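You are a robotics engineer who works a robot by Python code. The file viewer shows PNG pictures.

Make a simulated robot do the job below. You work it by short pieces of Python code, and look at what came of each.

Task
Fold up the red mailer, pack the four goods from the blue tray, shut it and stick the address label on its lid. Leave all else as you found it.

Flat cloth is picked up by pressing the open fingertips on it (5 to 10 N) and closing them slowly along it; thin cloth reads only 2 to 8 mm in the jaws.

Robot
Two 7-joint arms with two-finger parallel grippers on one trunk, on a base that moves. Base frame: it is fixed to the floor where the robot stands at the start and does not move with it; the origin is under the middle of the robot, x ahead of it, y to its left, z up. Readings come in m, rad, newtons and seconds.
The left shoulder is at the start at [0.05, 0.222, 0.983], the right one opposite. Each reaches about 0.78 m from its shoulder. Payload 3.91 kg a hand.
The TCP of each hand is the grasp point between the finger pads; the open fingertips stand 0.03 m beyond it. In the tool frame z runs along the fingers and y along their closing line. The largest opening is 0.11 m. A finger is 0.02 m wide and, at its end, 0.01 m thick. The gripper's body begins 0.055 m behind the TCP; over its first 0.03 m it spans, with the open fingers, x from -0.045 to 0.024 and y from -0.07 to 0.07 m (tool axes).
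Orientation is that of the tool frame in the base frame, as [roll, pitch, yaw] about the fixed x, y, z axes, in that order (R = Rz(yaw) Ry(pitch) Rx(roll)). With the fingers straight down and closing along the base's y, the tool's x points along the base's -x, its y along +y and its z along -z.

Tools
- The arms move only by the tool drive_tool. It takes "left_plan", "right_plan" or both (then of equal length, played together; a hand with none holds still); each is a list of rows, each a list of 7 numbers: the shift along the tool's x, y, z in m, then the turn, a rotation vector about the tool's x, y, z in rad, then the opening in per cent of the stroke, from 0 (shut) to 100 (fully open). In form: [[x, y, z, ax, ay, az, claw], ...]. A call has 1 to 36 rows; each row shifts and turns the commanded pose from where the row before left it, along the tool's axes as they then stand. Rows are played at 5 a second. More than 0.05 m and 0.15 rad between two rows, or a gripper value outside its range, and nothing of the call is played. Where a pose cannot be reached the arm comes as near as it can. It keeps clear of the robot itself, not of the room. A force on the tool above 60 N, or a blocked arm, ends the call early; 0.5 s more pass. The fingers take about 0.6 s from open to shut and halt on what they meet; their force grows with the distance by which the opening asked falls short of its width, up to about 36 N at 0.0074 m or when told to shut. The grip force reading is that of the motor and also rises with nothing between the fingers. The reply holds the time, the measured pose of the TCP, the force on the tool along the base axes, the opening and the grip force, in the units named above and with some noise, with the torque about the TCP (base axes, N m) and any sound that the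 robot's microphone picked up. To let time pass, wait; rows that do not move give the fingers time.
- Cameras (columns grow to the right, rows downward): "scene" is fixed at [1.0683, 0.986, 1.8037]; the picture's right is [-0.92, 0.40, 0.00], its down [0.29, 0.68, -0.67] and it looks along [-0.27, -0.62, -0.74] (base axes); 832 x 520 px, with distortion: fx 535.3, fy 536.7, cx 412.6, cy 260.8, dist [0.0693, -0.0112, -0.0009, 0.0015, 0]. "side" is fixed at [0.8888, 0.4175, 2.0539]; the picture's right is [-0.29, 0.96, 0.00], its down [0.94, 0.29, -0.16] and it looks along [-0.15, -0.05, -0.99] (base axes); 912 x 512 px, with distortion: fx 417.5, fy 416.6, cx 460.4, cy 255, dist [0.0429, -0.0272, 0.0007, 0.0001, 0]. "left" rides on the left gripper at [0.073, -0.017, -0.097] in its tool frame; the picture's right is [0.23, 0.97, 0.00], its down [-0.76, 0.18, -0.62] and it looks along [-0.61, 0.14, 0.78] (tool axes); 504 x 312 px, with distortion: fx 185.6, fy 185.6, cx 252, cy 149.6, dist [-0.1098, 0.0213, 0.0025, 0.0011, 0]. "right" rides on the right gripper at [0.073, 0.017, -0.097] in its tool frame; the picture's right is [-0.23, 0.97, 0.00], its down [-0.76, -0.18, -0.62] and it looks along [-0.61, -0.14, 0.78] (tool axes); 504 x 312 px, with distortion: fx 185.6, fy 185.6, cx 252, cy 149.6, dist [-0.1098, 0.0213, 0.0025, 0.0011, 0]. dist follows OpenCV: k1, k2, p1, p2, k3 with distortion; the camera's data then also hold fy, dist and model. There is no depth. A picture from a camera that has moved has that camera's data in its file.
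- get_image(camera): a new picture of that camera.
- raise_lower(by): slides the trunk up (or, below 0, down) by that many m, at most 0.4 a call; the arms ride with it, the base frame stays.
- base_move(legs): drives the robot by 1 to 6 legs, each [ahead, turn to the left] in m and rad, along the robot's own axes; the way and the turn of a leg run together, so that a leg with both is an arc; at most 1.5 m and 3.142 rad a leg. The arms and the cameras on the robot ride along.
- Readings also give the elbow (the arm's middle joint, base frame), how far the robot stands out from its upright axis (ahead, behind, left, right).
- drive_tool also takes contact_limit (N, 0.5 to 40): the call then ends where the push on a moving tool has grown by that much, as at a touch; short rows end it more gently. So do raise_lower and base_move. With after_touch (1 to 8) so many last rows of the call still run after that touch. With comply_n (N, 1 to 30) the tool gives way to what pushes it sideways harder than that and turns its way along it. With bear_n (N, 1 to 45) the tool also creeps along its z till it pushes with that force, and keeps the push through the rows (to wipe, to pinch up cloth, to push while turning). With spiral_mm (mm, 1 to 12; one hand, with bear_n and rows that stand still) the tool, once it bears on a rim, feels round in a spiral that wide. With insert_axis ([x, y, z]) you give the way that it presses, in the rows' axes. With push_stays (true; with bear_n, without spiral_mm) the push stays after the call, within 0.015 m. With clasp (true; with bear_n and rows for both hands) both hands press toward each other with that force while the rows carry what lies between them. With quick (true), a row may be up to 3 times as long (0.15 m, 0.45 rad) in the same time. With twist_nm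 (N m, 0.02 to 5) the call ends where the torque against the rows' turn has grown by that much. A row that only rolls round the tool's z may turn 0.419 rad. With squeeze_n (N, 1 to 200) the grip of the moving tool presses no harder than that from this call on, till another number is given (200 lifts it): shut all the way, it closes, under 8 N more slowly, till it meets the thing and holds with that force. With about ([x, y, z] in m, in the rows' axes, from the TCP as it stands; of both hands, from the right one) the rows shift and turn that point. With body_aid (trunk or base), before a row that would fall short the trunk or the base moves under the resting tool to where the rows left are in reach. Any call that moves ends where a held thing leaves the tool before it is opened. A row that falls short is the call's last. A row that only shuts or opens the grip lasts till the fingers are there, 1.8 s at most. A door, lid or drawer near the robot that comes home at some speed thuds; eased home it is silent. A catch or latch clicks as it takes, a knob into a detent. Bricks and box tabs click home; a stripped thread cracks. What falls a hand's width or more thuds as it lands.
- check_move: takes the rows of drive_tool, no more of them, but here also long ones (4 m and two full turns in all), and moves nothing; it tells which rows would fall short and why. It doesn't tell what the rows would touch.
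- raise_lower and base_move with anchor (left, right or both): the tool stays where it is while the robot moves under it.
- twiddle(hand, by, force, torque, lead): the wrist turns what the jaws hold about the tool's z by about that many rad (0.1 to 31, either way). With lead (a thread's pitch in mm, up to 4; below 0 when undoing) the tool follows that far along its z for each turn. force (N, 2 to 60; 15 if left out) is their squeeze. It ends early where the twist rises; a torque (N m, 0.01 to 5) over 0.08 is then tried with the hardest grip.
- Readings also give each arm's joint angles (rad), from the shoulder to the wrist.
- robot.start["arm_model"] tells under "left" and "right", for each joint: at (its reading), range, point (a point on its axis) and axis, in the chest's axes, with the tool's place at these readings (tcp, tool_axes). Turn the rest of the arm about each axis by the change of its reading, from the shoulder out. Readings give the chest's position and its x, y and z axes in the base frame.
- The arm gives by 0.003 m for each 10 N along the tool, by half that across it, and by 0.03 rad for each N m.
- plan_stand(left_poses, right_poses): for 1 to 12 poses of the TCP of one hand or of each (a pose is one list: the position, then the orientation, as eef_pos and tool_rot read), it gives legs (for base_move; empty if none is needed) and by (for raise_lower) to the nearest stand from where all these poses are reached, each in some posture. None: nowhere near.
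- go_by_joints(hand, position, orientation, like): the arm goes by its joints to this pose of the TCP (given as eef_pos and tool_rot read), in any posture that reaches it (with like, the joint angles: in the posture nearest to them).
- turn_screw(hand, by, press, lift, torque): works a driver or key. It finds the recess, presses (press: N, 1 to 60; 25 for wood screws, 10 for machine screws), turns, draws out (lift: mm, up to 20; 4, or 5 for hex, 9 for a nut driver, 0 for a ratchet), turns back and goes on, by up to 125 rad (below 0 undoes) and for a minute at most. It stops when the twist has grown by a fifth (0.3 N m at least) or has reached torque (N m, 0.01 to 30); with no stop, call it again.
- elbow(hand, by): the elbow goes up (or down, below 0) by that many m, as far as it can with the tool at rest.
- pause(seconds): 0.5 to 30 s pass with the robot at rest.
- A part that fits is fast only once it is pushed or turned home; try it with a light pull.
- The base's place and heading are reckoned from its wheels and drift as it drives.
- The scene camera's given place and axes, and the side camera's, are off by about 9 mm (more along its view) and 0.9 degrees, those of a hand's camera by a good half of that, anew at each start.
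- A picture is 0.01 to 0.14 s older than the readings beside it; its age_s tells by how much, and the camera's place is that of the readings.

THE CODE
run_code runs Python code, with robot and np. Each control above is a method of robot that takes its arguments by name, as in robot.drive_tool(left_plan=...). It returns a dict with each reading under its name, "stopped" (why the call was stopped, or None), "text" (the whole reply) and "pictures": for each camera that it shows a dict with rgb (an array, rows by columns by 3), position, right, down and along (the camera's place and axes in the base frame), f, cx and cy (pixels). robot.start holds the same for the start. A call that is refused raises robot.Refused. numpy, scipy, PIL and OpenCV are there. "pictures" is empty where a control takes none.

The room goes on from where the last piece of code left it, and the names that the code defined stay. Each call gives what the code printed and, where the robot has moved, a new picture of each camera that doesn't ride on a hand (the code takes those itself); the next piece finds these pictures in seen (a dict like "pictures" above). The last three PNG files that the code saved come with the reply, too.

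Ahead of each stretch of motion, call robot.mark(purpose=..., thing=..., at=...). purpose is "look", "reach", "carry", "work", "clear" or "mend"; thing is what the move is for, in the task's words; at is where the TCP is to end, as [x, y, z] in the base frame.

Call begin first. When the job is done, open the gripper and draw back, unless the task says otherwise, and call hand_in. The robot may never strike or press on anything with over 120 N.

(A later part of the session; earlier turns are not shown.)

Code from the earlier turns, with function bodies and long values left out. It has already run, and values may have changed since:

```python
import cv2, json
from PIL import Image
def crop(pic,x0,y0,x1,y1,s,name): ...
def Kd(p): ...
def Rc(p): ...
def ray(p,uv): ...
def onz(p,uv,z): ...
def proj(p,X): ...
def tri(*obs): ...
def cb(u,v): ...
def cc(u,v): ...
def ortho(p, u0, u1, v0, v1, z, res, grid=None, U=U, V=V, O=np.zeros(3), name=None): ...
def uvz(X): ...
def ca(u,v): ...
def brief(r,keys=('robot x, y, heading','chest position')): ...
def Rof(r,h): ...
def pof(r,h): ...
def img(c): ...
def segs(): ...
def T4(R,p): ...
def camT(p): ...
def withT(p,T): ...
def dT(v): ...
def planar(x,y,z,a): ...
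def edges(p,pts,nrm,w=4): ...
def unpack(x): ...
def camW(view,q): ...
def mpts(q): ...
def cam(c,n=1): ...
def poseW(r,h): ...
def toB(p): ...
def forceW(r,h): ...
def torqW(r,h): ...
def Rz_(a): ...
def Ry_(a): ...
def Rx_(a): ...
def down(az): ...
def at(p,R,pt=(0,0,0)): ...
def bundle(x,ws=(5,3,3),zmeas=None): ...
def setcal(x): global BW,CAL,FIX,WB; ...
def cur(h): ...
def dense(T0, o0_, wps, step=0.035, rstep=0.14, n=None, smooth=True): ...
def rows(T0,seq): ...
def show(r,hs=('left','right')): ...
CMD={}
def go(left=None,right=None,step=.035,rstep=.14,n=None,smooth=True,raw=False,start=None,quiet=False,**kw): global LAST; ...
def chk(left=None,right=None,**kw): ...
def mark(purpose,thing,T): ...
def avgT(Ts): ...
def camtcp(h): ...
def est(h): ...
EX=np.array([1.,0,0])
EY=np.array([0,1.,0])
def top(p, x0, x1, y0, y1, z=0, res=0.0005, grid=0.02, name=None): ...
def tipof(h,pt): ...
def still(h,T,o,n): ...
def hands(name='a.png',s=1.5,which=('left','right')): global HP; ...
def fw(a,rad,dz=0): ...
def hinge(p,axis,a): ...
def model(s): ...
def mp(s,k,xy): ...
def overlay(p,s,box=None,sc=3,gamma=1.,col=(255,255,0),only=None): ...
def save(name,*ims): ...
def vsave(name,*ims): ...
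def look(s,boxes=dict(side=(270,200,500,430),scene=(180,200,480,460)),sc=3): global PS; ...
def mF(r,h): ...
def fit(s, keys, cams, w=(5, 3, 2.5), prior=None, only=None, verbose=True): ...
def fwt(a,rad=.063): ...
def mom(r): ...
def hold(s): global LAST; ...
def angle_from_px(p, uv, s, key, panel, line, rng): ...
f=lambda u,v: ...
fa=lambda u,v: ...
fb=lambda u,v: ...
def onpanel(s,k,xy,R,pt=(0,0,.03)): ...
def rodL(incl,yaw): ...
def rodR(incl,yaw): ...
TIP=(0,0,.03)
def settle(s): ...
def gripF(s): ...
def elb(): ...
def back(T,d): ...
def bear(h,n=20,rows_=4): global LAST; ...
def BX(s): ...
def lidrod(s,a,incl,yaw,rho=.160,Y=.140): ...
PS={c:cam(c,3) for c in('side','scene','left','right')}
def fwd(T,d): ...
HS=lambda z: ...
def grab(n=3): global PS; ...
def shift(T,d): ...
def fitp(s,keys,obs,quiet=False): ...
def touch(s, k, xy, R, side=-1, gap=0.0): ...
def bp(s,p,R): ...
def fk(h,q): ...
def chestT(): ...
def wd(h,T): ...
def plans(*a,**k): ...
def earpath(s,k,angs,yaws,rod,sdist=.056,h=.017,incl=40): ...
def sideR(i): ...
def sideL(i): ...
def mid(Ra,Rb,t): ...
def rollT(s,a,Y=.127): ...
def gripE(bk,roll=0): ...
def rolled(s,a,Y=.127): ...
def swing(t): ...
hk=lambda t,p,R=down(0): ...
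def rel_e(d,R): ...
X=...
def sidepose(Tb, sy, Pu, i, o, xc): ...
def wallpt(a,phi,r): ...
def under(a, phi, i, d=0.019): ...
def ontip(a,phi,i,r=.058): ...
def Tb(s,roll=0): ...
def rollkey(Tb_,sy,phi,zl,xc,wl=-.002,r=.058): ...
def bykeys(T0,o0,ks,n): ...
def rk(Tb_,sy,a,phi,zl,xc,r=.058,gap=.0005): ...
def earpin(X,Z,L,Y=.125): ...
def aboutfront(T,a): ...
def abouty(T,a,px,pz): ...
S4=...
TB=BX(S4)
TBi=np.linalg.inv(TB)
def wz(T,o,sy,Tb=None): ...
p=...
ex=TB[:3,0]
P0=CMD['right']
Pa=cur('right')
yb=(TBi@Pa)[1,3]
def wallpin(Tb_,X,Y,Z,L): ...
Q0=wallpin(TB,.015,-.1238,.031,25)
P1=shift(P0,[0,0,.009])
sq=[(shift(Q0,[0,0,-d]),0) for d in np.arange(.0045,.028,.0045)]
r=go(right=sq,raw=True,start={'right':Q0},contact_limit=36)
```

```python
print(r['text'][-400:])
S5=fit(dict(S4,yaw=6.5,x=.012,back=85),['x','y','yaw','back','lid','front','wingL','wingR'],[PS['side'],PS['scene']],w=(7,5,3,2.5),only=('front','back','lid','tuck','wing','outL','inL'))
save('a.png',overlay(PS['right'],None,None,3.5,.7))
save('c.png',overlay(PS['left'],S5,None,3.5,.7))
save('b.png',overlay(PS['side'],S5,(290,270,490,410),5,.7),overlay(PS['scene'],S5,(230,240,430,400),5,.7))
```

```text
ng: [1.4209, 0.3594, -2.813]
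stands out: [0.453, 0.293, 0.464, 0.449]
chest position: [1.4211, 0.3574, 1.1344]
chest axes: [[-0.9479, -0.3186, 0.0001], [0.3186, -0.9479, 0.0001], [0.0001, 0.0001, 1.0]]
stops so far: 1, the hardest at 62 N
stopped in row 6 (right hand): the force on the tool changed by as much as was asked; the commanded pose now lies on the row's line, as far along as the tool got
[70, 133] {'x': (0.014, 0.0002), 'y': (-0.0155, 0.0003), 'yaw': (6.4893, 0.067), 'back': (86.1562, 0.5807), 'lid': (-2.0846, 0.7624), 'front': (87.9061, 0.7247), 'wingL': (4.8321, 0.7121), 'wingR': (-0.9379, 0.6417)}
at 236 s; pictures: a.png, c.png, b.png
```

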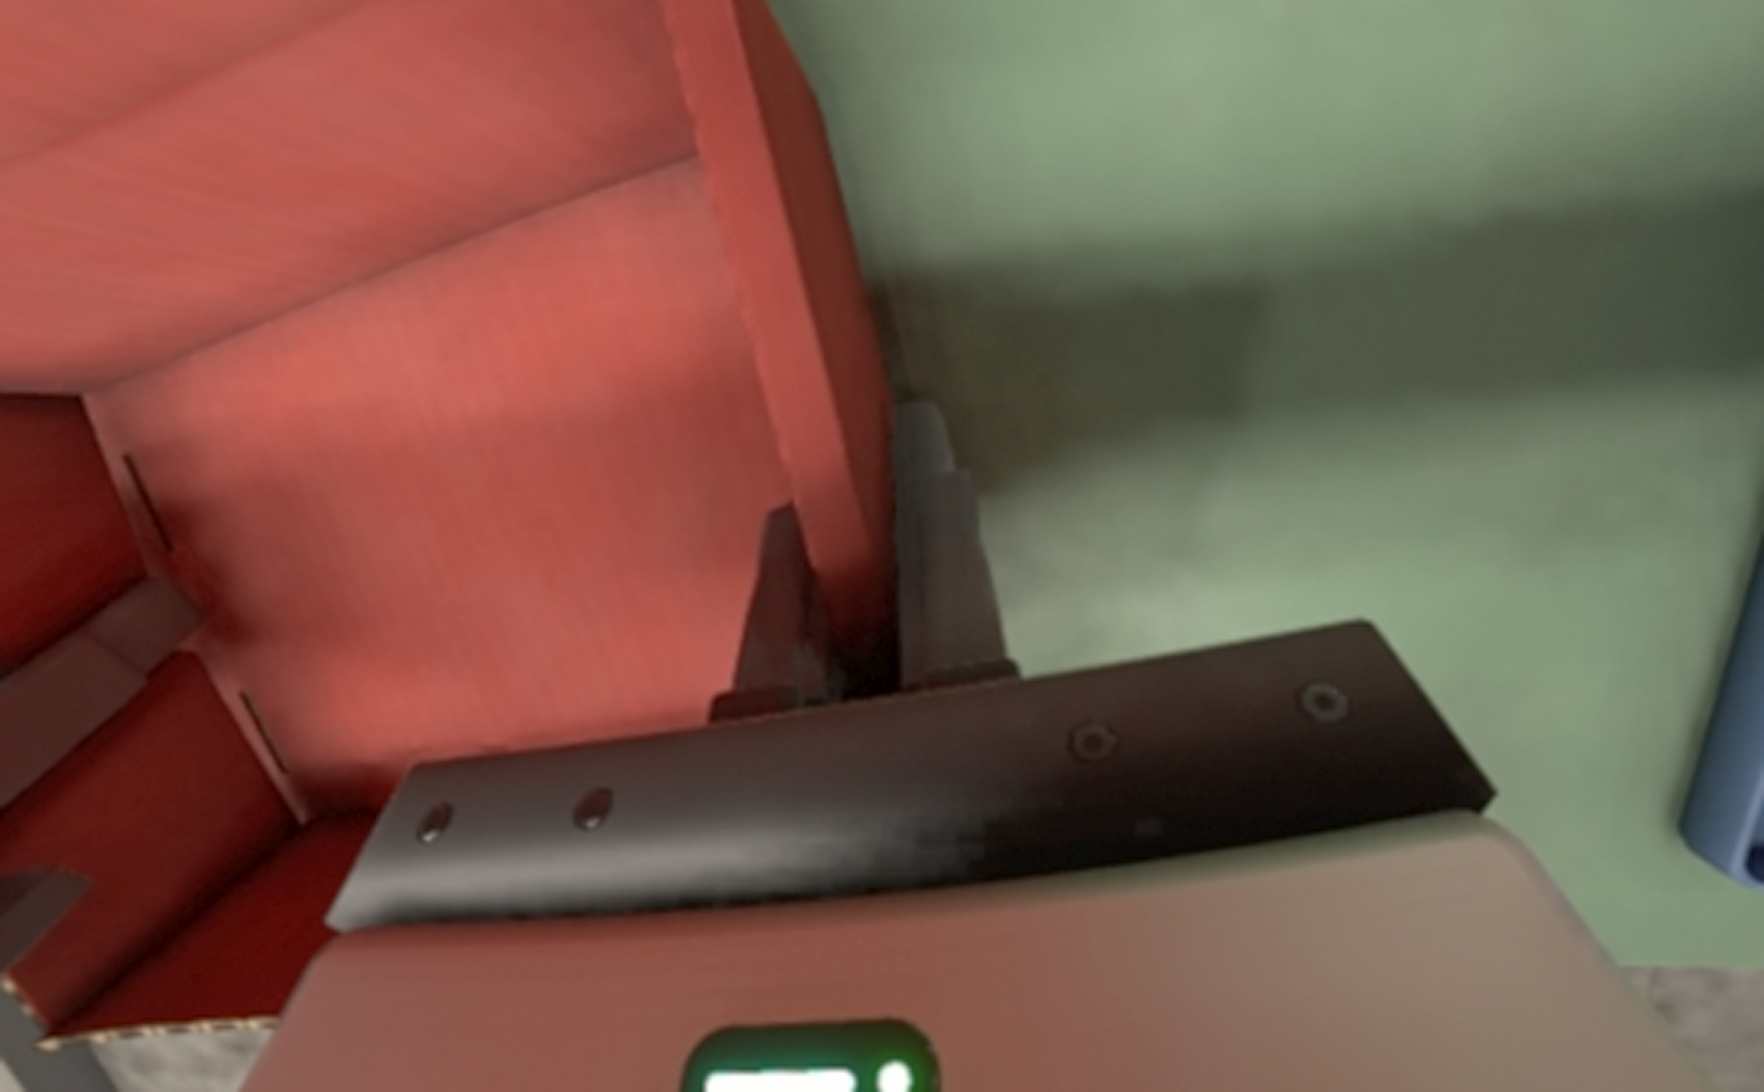

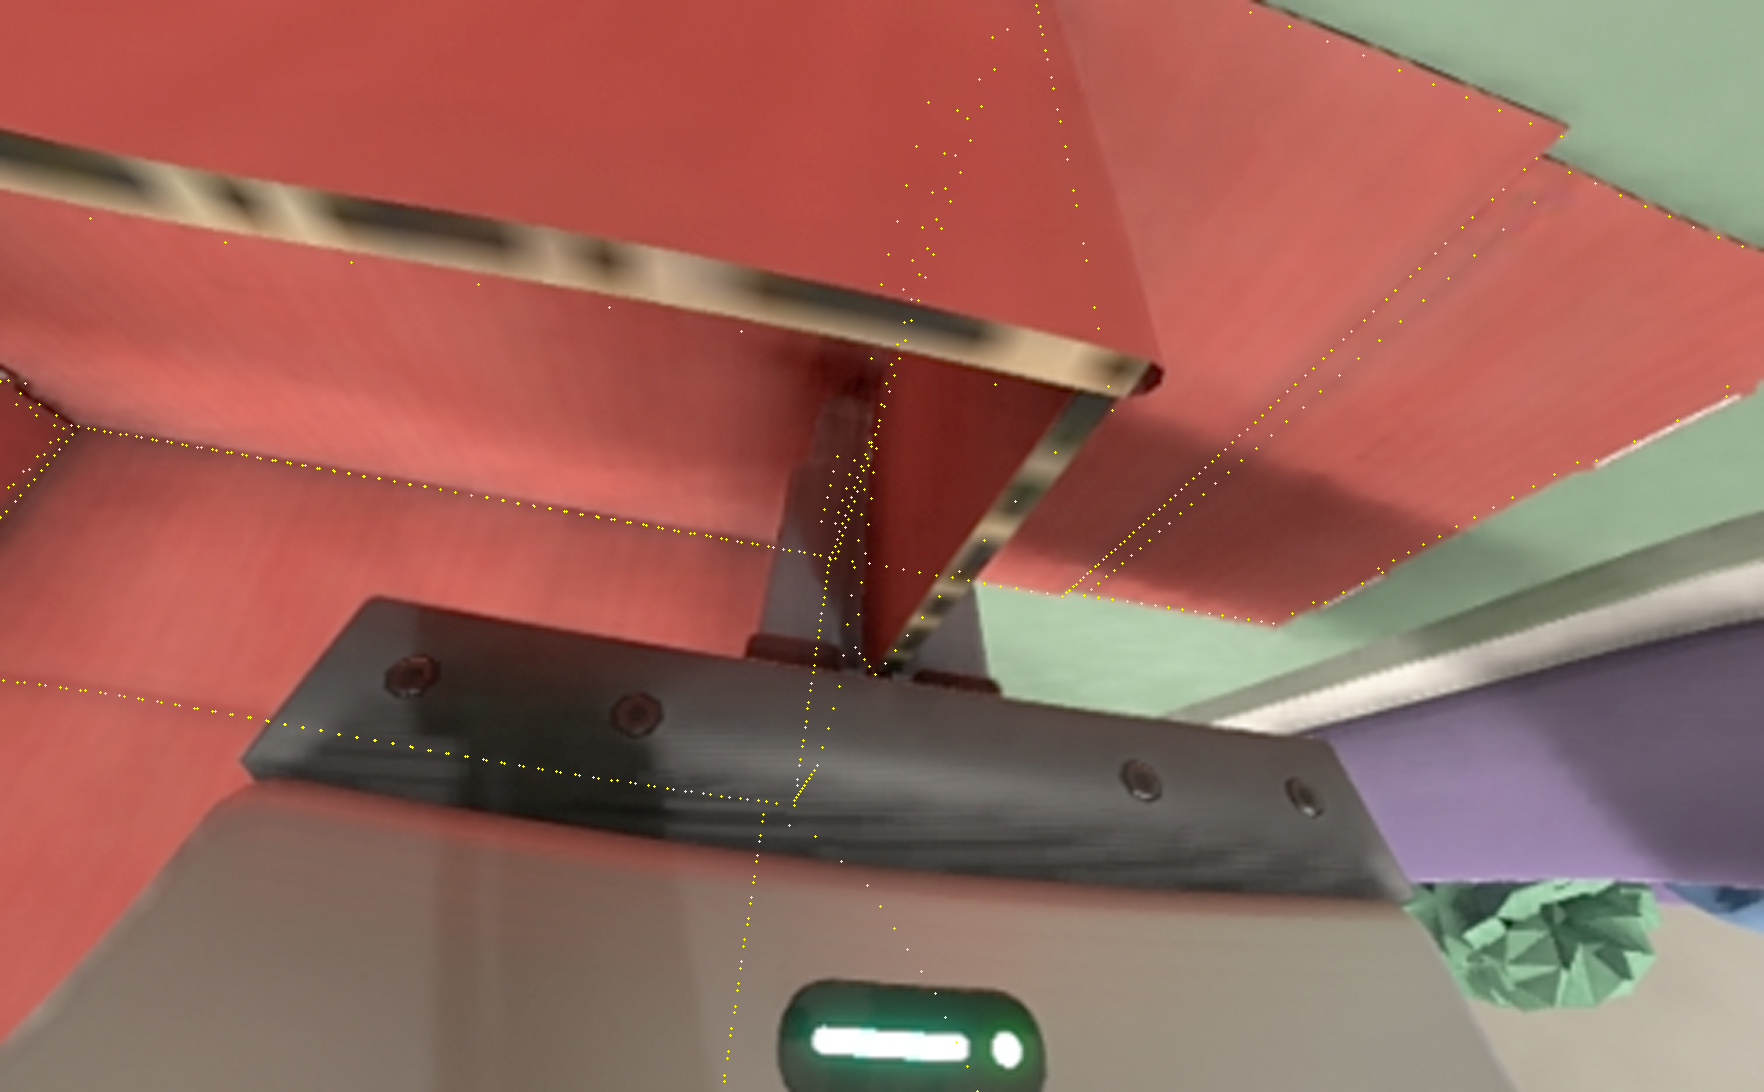

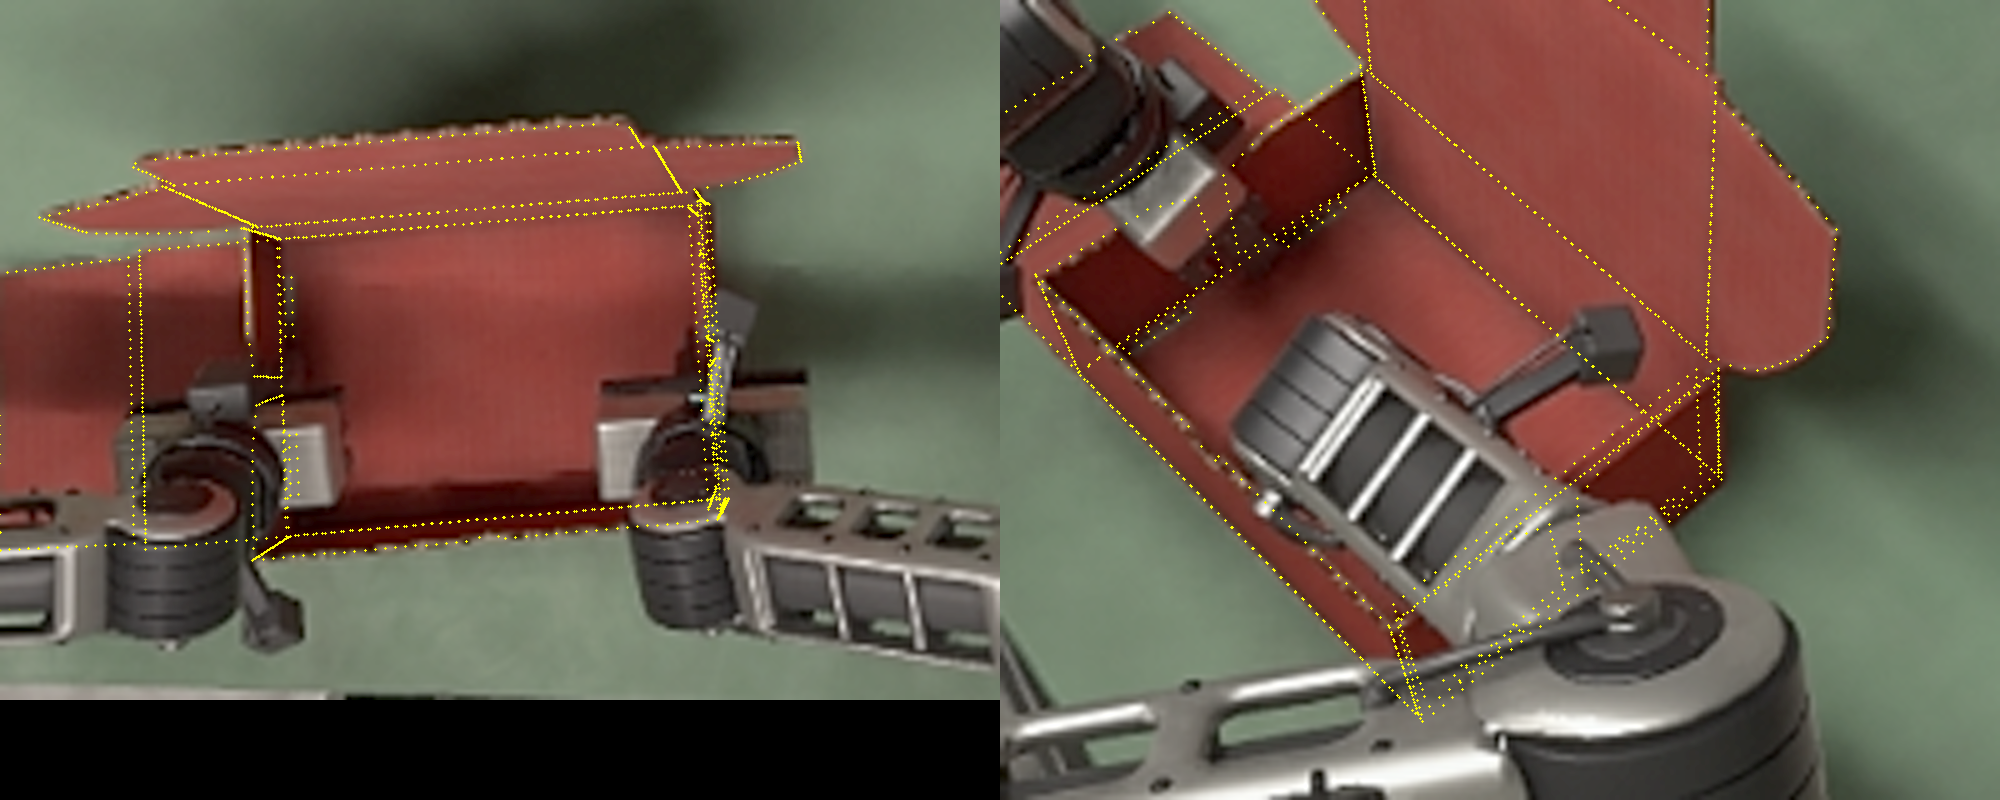

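```python
TB=BX(S5);TBi=np.linalg.inv(TB);TR=est('right');M=TBi@TR
tip=(M@np.array([0,0,.03,1]))[:3];tp=(M@np.array([0,0,-.04,1]))[:3];print(tip,tp)
Q1=TB@at([tip[0],tp[1]-.0039,tip[2]+.0007],Rx_(-3.5)@Ry_(-24.5)@down(0),TIP)
mark('work','right inner wall tabs of the red mailer',shift(Q1,[0,0,-.003]))
sq=[(Q1,0),(Q1,0)]+[(shift(Q1,[0,0,-d]),0) for d in (.004,.008,.012,.015)]
r=go(right=sq,raw=True,start={'right':TR},squeeze_n=16)
print('left F',forceW(r,'left'));print((TBi@cur('right')@np.array([0,0,.03,1]))[:3])
```

```text
[ 0.0045 -0.1233  0.0192] [-0.0242 -0.1229  0.083 ]
t 237.0 stopped: None {"right joints allow a turn about the tool's z of": [2.269, -5.061], 'stops so far': '1, the hardest at 62 N'}
  right p [ 0.0186 -0.1394  0.0469] z [ 0.412  0.021 -0.911] F [-1.5 -3.2 31. ] M [0.74 1.37 0.23] op 0.0099 16.5 q [ 1.71  0.59 -2.17  2.13 -2.24  1.1   1.67] 
   err right [-1.7159  1.288  14.7198] mm 1.98 deg; rows 6
left F [ 3.4143 -1.1412  1.1   ]
[ 0.0028 -0.1244  0.0195]
at 237 s; pictures: scene, side
```

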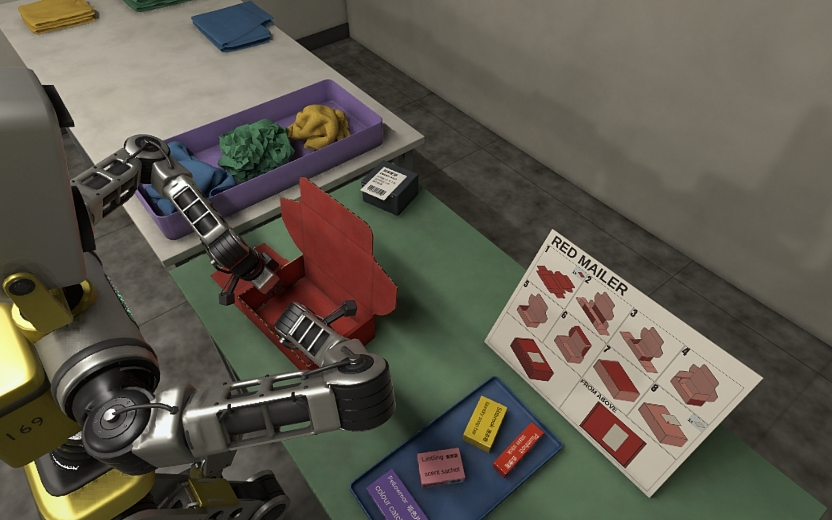

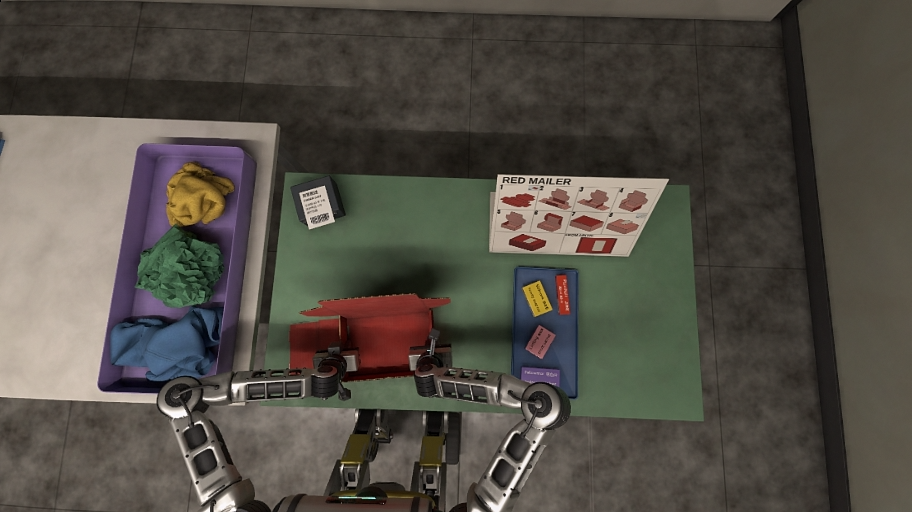

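```python
c=grab(10)
save('a.png',overlay(PS['left'],None,(0,80,60,170),12,.7),overlay(PS['right'],None,(170,0,290,210),5,.7))
save('b.png',overlay(PS['left'],None,(280,0,504,200),7,.8))
S5=fit(S5,['x','y','yaw','back','lid','front'],[PS['side'],PS['scene']],only=('front','back','lid','tuck','wing','outL','inL'))
TB=BX(S5);TBi=np.linalg.inv(TB)
def inbox(p): return withT(p,TBi@T4(Rc(p),p['position']))
pr=inbox(PS['right']);pl=inbox(PS['left']);print(pr['position'],pl['position'])
```

```text
[72, 130] {'x': (0.013, 0.0002), 'y': (-0.0165, 0.0002), 'yaw': (6.3025, 0.0536), 'back': (85.8968, 0.3205), 'lid': (-1.9974, 0.4645), 'front': (88.2159, 0.5813)}
[ 0.0221 -0.1398  0.1644] [-0.106   0.1129  0.0975]
at 237 s; pictures: a.png, b.png
```

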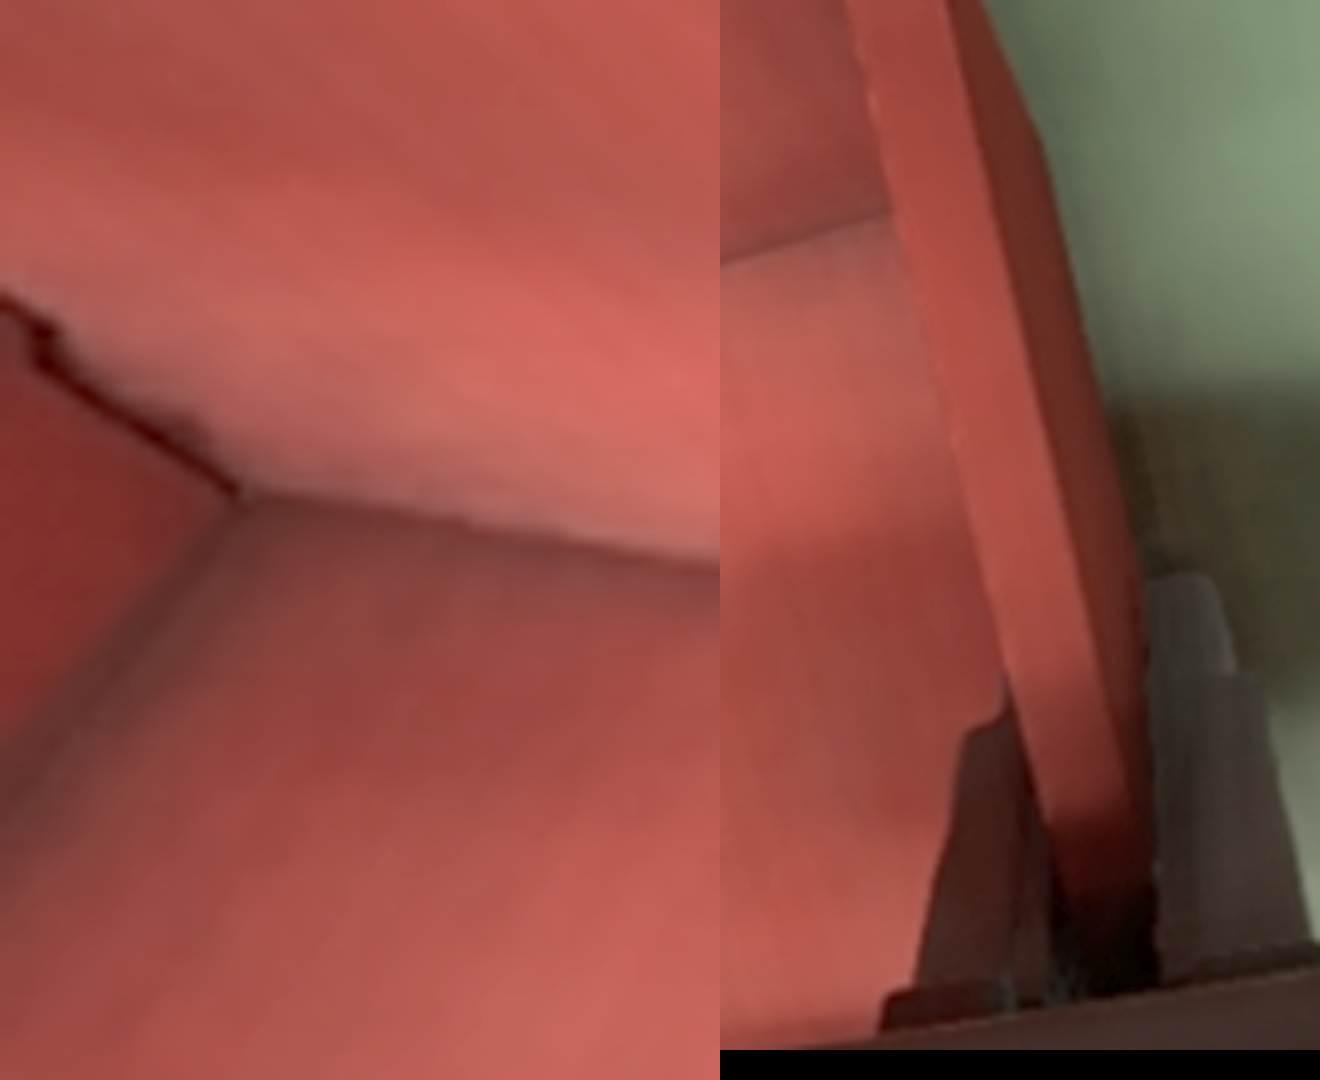

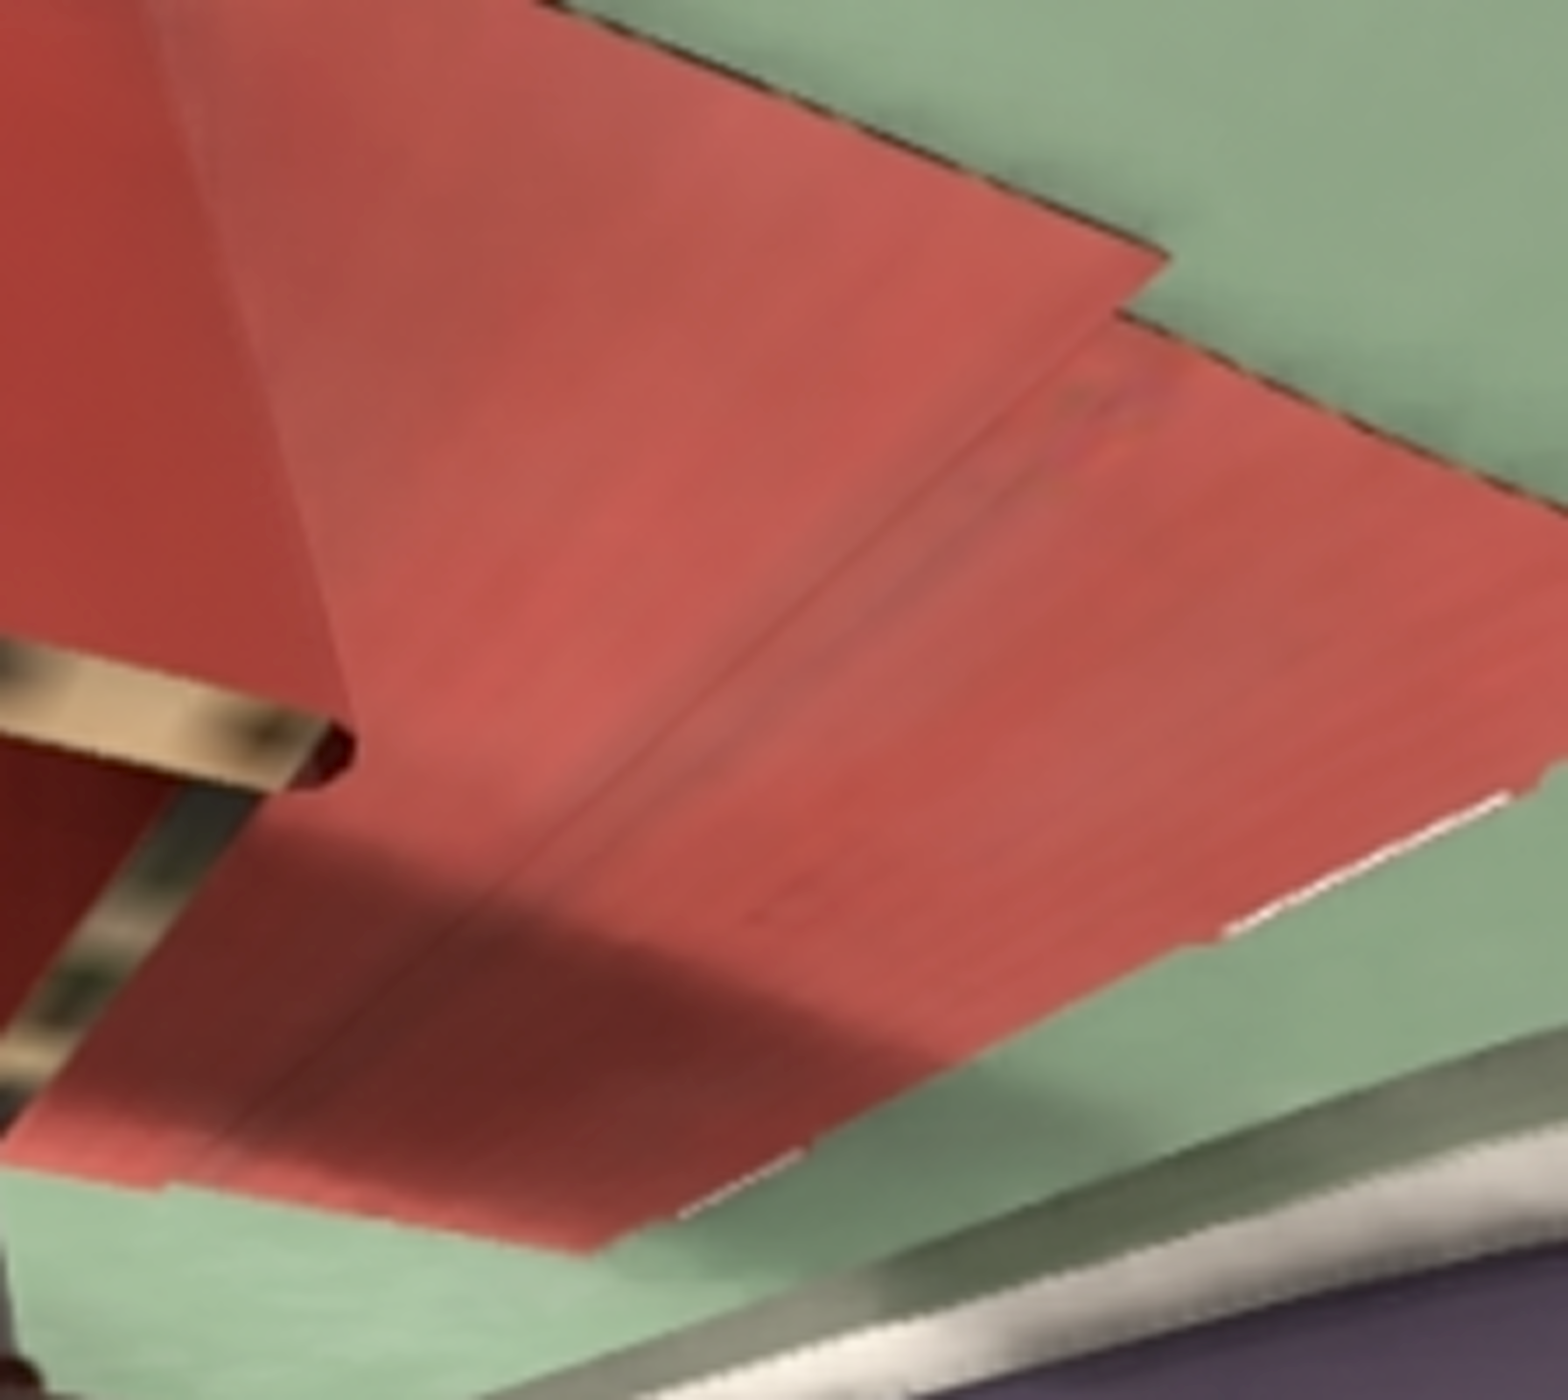

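```python
def P7(x,y): return (280+(x+.5)/7-.5,(y+.5)/7-.5)
for n,uv in dict(outcorner=(1168,257),step=(1125,308),cr1a=(720,680),cr1b=(300,1065),cr2a=(1000,490),cr2b=(620,850),edgeA=(1568,757),tabA0=(1540,790),tabA1=(1222,942),edgeB=(1185,946),edgeC=(812,1142),tabB0=(805,1157),tabB1=(680,1220),edgeD=(655,1222),corner=(595,1253),outc2=(160,1190)).items():
    print(n,onz(pl,P7(*uv),.003))
im=ortho(pl,-.095,.095,-.30,-.11,.003,.00025,.01,U=-EX,V=-EY)
f=im.astype(float);Image.fromarray(np.clip((f-[120,30,30])*2.2,0,255).astype('u1')).save('a.png')
def P5(x,y): return (170+(x-720+.5)/5-.5,(y+.5)/5-.5)
for n,uv in dict(L1=(868,100),L2=(950,440),L3=(1030,790),R1=(968,100),R2=(1048,440),R3=(1115,750)).items():
    print(n,[onz(pr,P5(*uv),z).round(4) for z in(.080,.083,.087)])
for n,uv in dict(B0=(1040,135),B1=(1110,400),B2=(1143,570)).items(): print(n,onz(pr,P5(*uv),.0015))
print('back edge',onz(pr,P5(983,0),.03),onz(pr,P5(983,0),.05))
```

```text
outcorner [-0.0856  0.2052  0.003 ]
step [-0.082   0.2061  0.003 ]
cr1a [-0.0431  0.2054  0.003 ]
cr1b [0.0337 0.2049 0.003 ]
cr2a [-0.0677  0.2114  0.003 ]
cr2b [-0.0194  0.2137  0.003 ]
edgeA [-0.0624  0.2894  0.003 ]
tabA0 [-0.0587  0.293   0.003 ]
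tabA1 [-0.0305  0.2928  0.003 ]
edgeB [-0.0284  0.2895  0.003 ]
edgeC [0.0271 0.2894 0.003 ]
tabB0 [0.0314 0.2925 0.003 ]
tabB1 [0.0576 0.2923 0.003 ]
edgeD [0.0598 0.2889 0.003 ]
corner [0.0748 0.289  0.003 ]
outc2 [0.0787 0.2047 0.003 ]
L1 [array([ 0.0625, -0.1199,  0.08  ]), array([ 0.0611, -0.1206,  0.083 ]), array([ 0.0592, -0.1216,  0.087 ])]
L2 [array([ 0.0328, -0.12  ,  0.08  ]), array([ 0.0324, -0.1207,  0.083 ]), array([ 0.0319, -0.1216,  0.087 ])]
L3 [array([-0.0004, -0.1192,  0.08  ]), array([ 0.0004, -0.12  ,  0.083 ]), array([ 0.0015, -0.1209,  0.087 ])]
R1 [array([ 0.0601, -0.1284,  0.08  ]), array([ 0.0588, -0.1288,  0.083 ]), array([ 0.057 , -0.1293,  0.087 ])]
R2 [array([ 0.0307, -0.1286,  0.08  ]), array([ 0.0304, -0.129 ,  0.083 ]), array([ 0.03  , -0.1295,  0.087 ])]
R3 [array([ 0.0019, -0.1282,  0.08  ]), array([ 0.0026, -0.1286,  0.083 ]), array([ 0.0035, -0.1291,  0.087 ])]
B0 [ 0.087  -0.1281  0.0015]
B1 [ 0.0427 -0.1299  0.0015]
B2 [ 0.0136 -0.1293  0.0015]
back edge [ 0.0948 -0.1266  0.03  ] [ 0.084  -0.1285  0.05  ]
at 237 s; pictures: a.png
```

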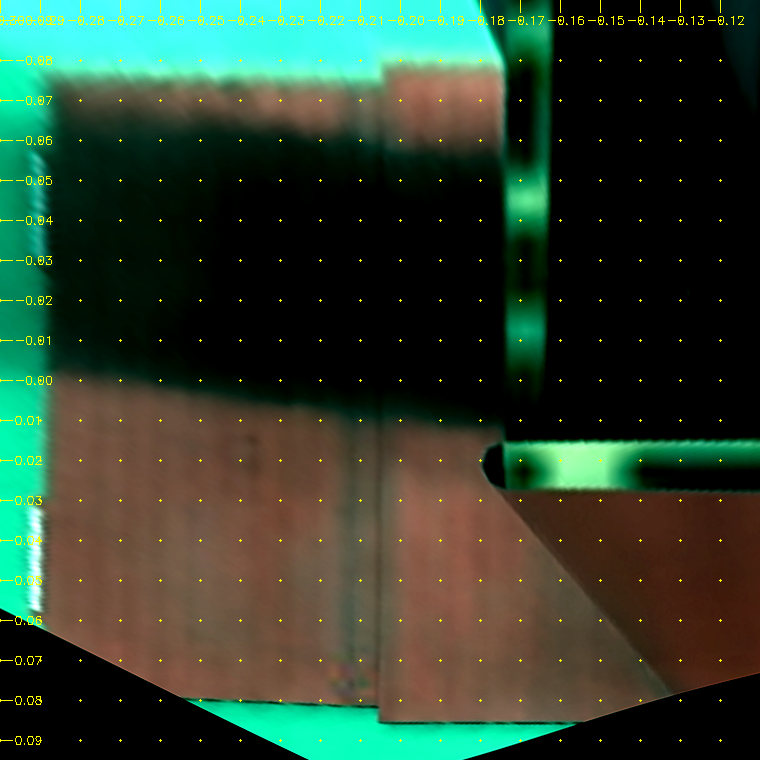

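```python
import matplotlib;matplotlib.use('Agg');import matplotlib.pyplot as plt
p=inbox(cam('left',24))
# rectify onto the plane of the inner wall's face
xs=np.arange(.035,.10,.0002);zs=np.arange(.022,-.012,-.0002)
XX,ZZ=np.meshgrid(xs,zs);X=np.c_[XX.ravel(),np.full(XX.size,-.120),ZZ.ravel()]
uv=proj(p,X).reshape(*XX.shape,2).astype('f4');im=cv2.remap(p['rgb'],uv[...,0],uv[...,1],cv2.INTER_CUBIC)
fig,ax=plt.subplots(1,2,figsize=(18,7))
ax[0].imshow((im/255.)**.7,extent=(xs[0],xs[-1],zs[-1],zs[0]))
for a,b in((.044,.054),(.064,.074)):
    m=(xs>a)&(xs<b)&(uv[len(zs)//2,:,0]>.5)
    if m.any():
        ax[1].plot(zs,im[:,m,0].mean(1),label='R %.3f'%a);ax[1].plot(zs,im[:,m,1].mean(1),'--',label='G %.3f'%a)
ax[1].legend();ax[1].grid();plt.tight_layout();plt.savefig('a.png')
print(proj(p,[[.05,-.12,0],[.05,-.12,.003],[.05,-.117,0]]))
```

```text
Traceback (most recent call last):
  File "code106", line 1, in <module>
    import matplotlib;matplotlib.use('Agg');import matplotlib.pyplot as plt
    ^^^^^^^^^^^^^^^^^
ModuleNotFoundError: No module named 'matplotlib'
at 237 s; pictures: none, as the robot has not moved
```

```python
p=inbox(cam('left',24))
xs=np.arange(.035,.10,.0001);zs=np.arange(.022,-.012,-.0001)
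XX,ZZ=np.meshgrid(xs,zs);X=np.c_[XX.ravel(),np.full(XX.size,-.120),ZZ.ravel()]
uv=proj(p,X).reshape(*XX.shape,2).astype('f4');im=cv2.remap(p['rgb'],uv[...,0],uv[...,1],cv2.INTER_CUBIC)
Image.fromarray(cv2.resize((255*(im/255.)**.6).astype('u1'),None,fx=2,fy=2)).save('a.png')
for a,b in((.046,.054),(.064,.074)):
    m=(xs>a)&(xs<b)&(uv[len(zs)//2,:,0]>.5)
    print(a,m.sum())
    if m.any():
        for i in range(100,300,5): print('  %.4f'%zs[i],im[i,m].mean(0).round())
print(proj(p,[[.05,-.12,0],[.05,-.12,.003],[.05,-.117,0]]))
```

```text
0.046 0
0.064 100
  0.0120 [56. 14. 12.]
  0.0115 [60. 15. 13.]
  0.0110 [63. 16. 14.]
  0.0105 [67. 17. 14.]
  0.0100 [70. 18. 15.]
  0.0095 [73. 19. 16.]
  0.0090 [76. 20. 17.]
  0.0085 [80. 21. 18.]
  0.0080 [83. 22. 19.]
  0.0075 [86. 22. 19.]
  0.0070 [89. 23. 20.]
  0.0065 [91. 24. 21.]
  0.0060 [91. 24. 21.]
  0.0055 [90. 24. 21.]
  0.0050 [89. 25. 21.]
  0.0045 [88. 25. 22.]
  0.0040 [86. 26. 23.]
  0.0035 [82. 26. 23.]
  0.0030 [73. 22. 19.]
  0.0025 [57. 12.  9.]
  0.0020 [47.  5.  2.]
  0.0015 [50.  8.  6.]
  0.0010 [61. 18. 15.]
  0.0005 [74. 27. 24.]
  0.0000 [85. 34. 30.]
  -0.0005 [97. 41. 36.]
  -0.0010 [108.  47.  42.]
  -0.0015 [117.  51.  45.]
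  -0.0020 [124.  54.  48.]
  -0.0025 [130.  56.  50.]
  -0.0030 [135.  57.  51.]
  -0.0035 [139.  59.  53.]
  -0.0040 [143.  60.  54.]
  -0.0045 [146.  61.  54.]
  -0.0050 [149.  62.  55.]
  -0.0055 [151.  63.  56.]
  -0.0060 [153.  64.  57.]
  -0.0065 [155.  64.  57.]
  -0.0070 [157.  65.  57.]
  -0.0075 [158.  64.  57.]
[[-11.774   98.6647]
 [-14.9585 100.8576]
 [ -7.7452  99.3706]]
at 237 s; pictures: a.png
```

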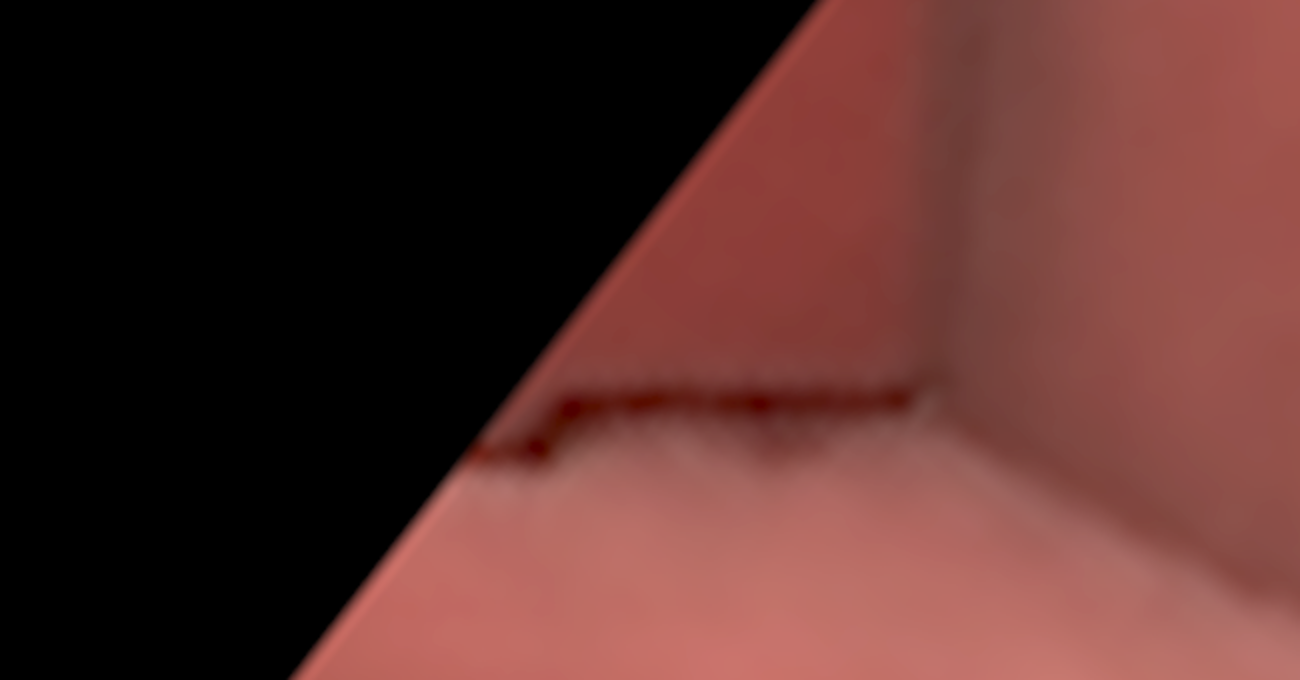

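```python
P0=CMD['right']
Q2=TB@at([.0035,-.1229-.0072,.0205],Rx_(-6.5)@Ry_(-24.5)@down(0),TIP)
mark('work','right inner wall tabs of the red mailer',shift(Q2,[0,0,-.004]))
sq=[(shift(P0,[0,0,.0155]),0),(Q2,0),(Q2,0)]
r=go(right=sq,raw=True,start={'right':P0},squeeze_n=200)
print('left F',forceW(r,'left'));print((TBi@cur('right')@np.array([0,0,.03,1]))[:3])
def foot(p,Y=-.120):
    xs=np.arange(.035,.10,.0001);zs=np.arange(.022,-.012,-.0001)
    XX,ZZ=np.meshgrid(xs,zs);X=np.c_[XX.ravel(),np.full(XX.size,Y),ZZ.ravel()]
    uv=proj(p,X).reshape(*XX.shape,2).astype('f4');im=cv2.remap(p['rgb'],uv[...,0],uv[...,1],cv2.INTER_CUBIC);return (255*(im/255.)**.6).astype('u1')
f1=foot(inbox(cam('left',12)))
sq=[(shift(Q2,[0,0,-d]),0) for d in (.004,.008,.012,.016)]
r=go(right=sq,raw=True,start={'right':Q2})
print('left F',forceW(r,'left'));print((TBi@cur('right')@np.array([0,0,.03,1]))[:3])
save('a.png',f1,foot(inbox(cam('left',12))))
```

```text
t 237.8 stopped: None {"right joints allow a turn about the tool's z of": [2.094, -4.887], 'stops so far': '1, the hardest at 62 N'}
  right p [ 0.0189 -0.139   0.0505] z [ 0.416  0.002 -0.91 ] F [-1.9  4.1  4.9] M [1.81 0.89 0.19] op 0.0092 36.0 q [ 1.74  0.58 -2.17  2.15 -2.23  1.12  1.69] 
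   err right [0.8321 4.7497 2.8353] mm 3.93 deg; rows 3
left F [ 1.5492 -0.4123  1.4   ]
[ 0.0048 -0.1237  0.0232]
t 238.7 stopped: None {"right joints allow a turn about the tool's z of": [2.094, -5.061], 'stops so far': '1, the hardest at 62 N'}
  right p [ 0.017  -0.1409  0.0456] z [ 0.414  0.007 -0.91 ] F [-2.5 -6.5 33.9] M [1.96 1.51 0.4 ] op 0.0098 35.8 q [ 1.72  0.59 -2.17  2.14 -2.24  1.11  1.68] 
   err right [-1.0668  2.8539 13.9353] mm 4.18 deg; rows 4
left F [ 3.9192 -2.4697  0.8   ]
[ 0.0027 -0.1252  0.0183]
at 239 s; pictures: scene, side, a.png
```

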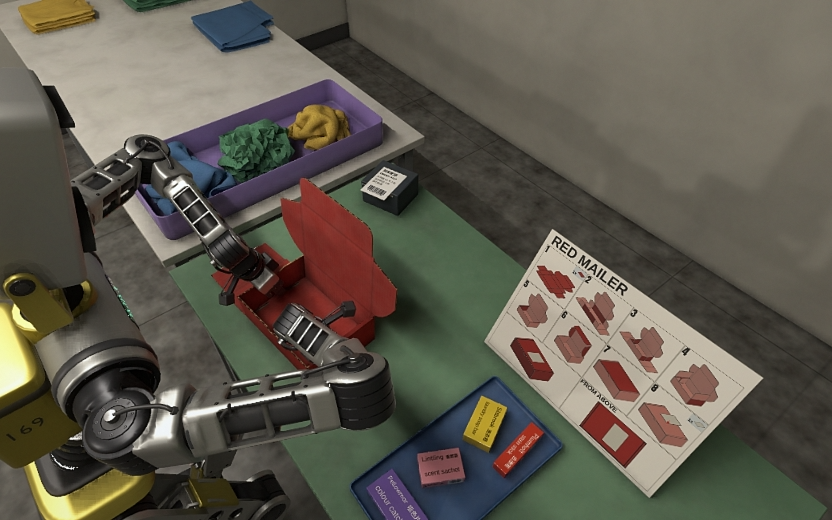

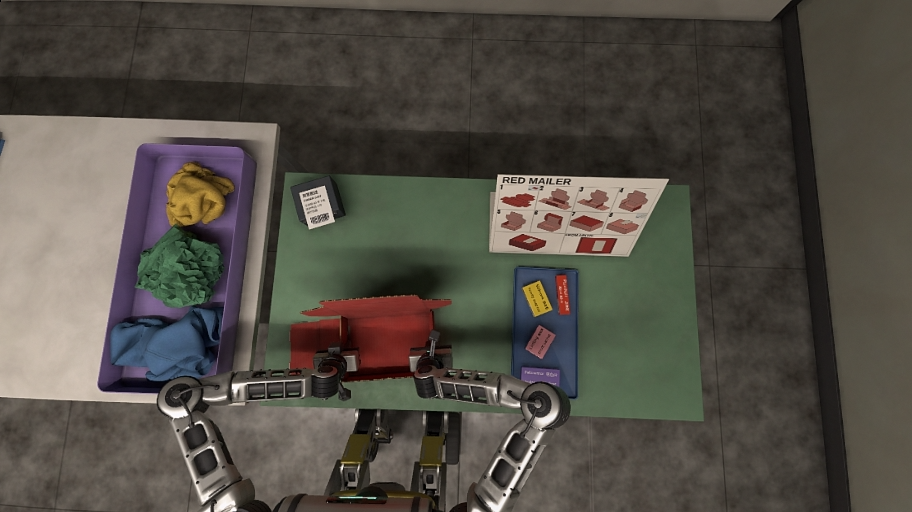

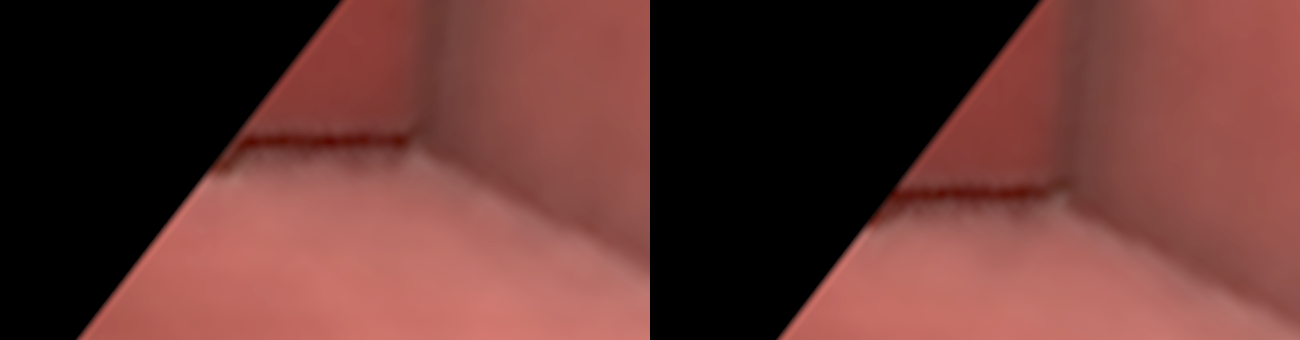

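```python
c=grab(10)
S6=fit(S5,['x','y','yaw','back','lid','front'],[PS['side'],PS['scene']],only=('front','back','lid','tuck','wing','outL','inL'))
TB=BX(S6);TBi=np.linalg.inv(TB)
pr=inbox(PS['right'])
def rectY(p,Y,x0=-.11,x1=.11,z0=-.015,z1=.10,res=.0002,g=.6):
    xs=np.arange(x0,x1,res);zs=np.arange(z1,z0,-res);XX,ZZ=np.meshgrid(xs,zs);X=np.c_[XX.ravel(),np.full(XX.size,Y),ZZ.ravel()]
    uv=proj(p,X).reshape(*XX.shape,2).astype('f4');im=cv2.remap(p['rgb'],uv[...,0],uv[...,1],cv2.INTER_CUBIC);im=(255*(im/255.)**g).astype('u1')
    for x in np.arange(np.ceil(x0/.01)*.01,x1,.01):
        for z in np.arange(np.ceil(z0/.01)*.01,z1,.01): cv2.circle(im,(int(round((x-x0)/res)),int(round((z1-z)/res))),2 if abs(z)<1e-6 or abs(x)<1e-6 else 1,(255,255,0),-1)
    return im
vsave('a.png',rectY(pr,.1235),rectY(inbox(PS['scene']),.1235))
TL=est('left');print((TBi@TL@np.array([0,0,.03,1]))[:3],(TBi@TL)[:3,:3].round(3))
```

```text
[74, 128] {'x': (0.0116, 0.0002), 'y': (-0.0184, 0.0003), 'yaw': (5.6966, 0.054), 'back': (85.9307, 0.3218), 'lid': (-1.9825, 0.4667), 'front': (87.9991, 0.4726)}
[0.011  0.1289 0.0081] [[-0.93   0.     0.369]
 [ 0.001  1.     0.003]
 [-0.369  0.003 -0.93 ]]
at 239 s; pictures: a.png
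```

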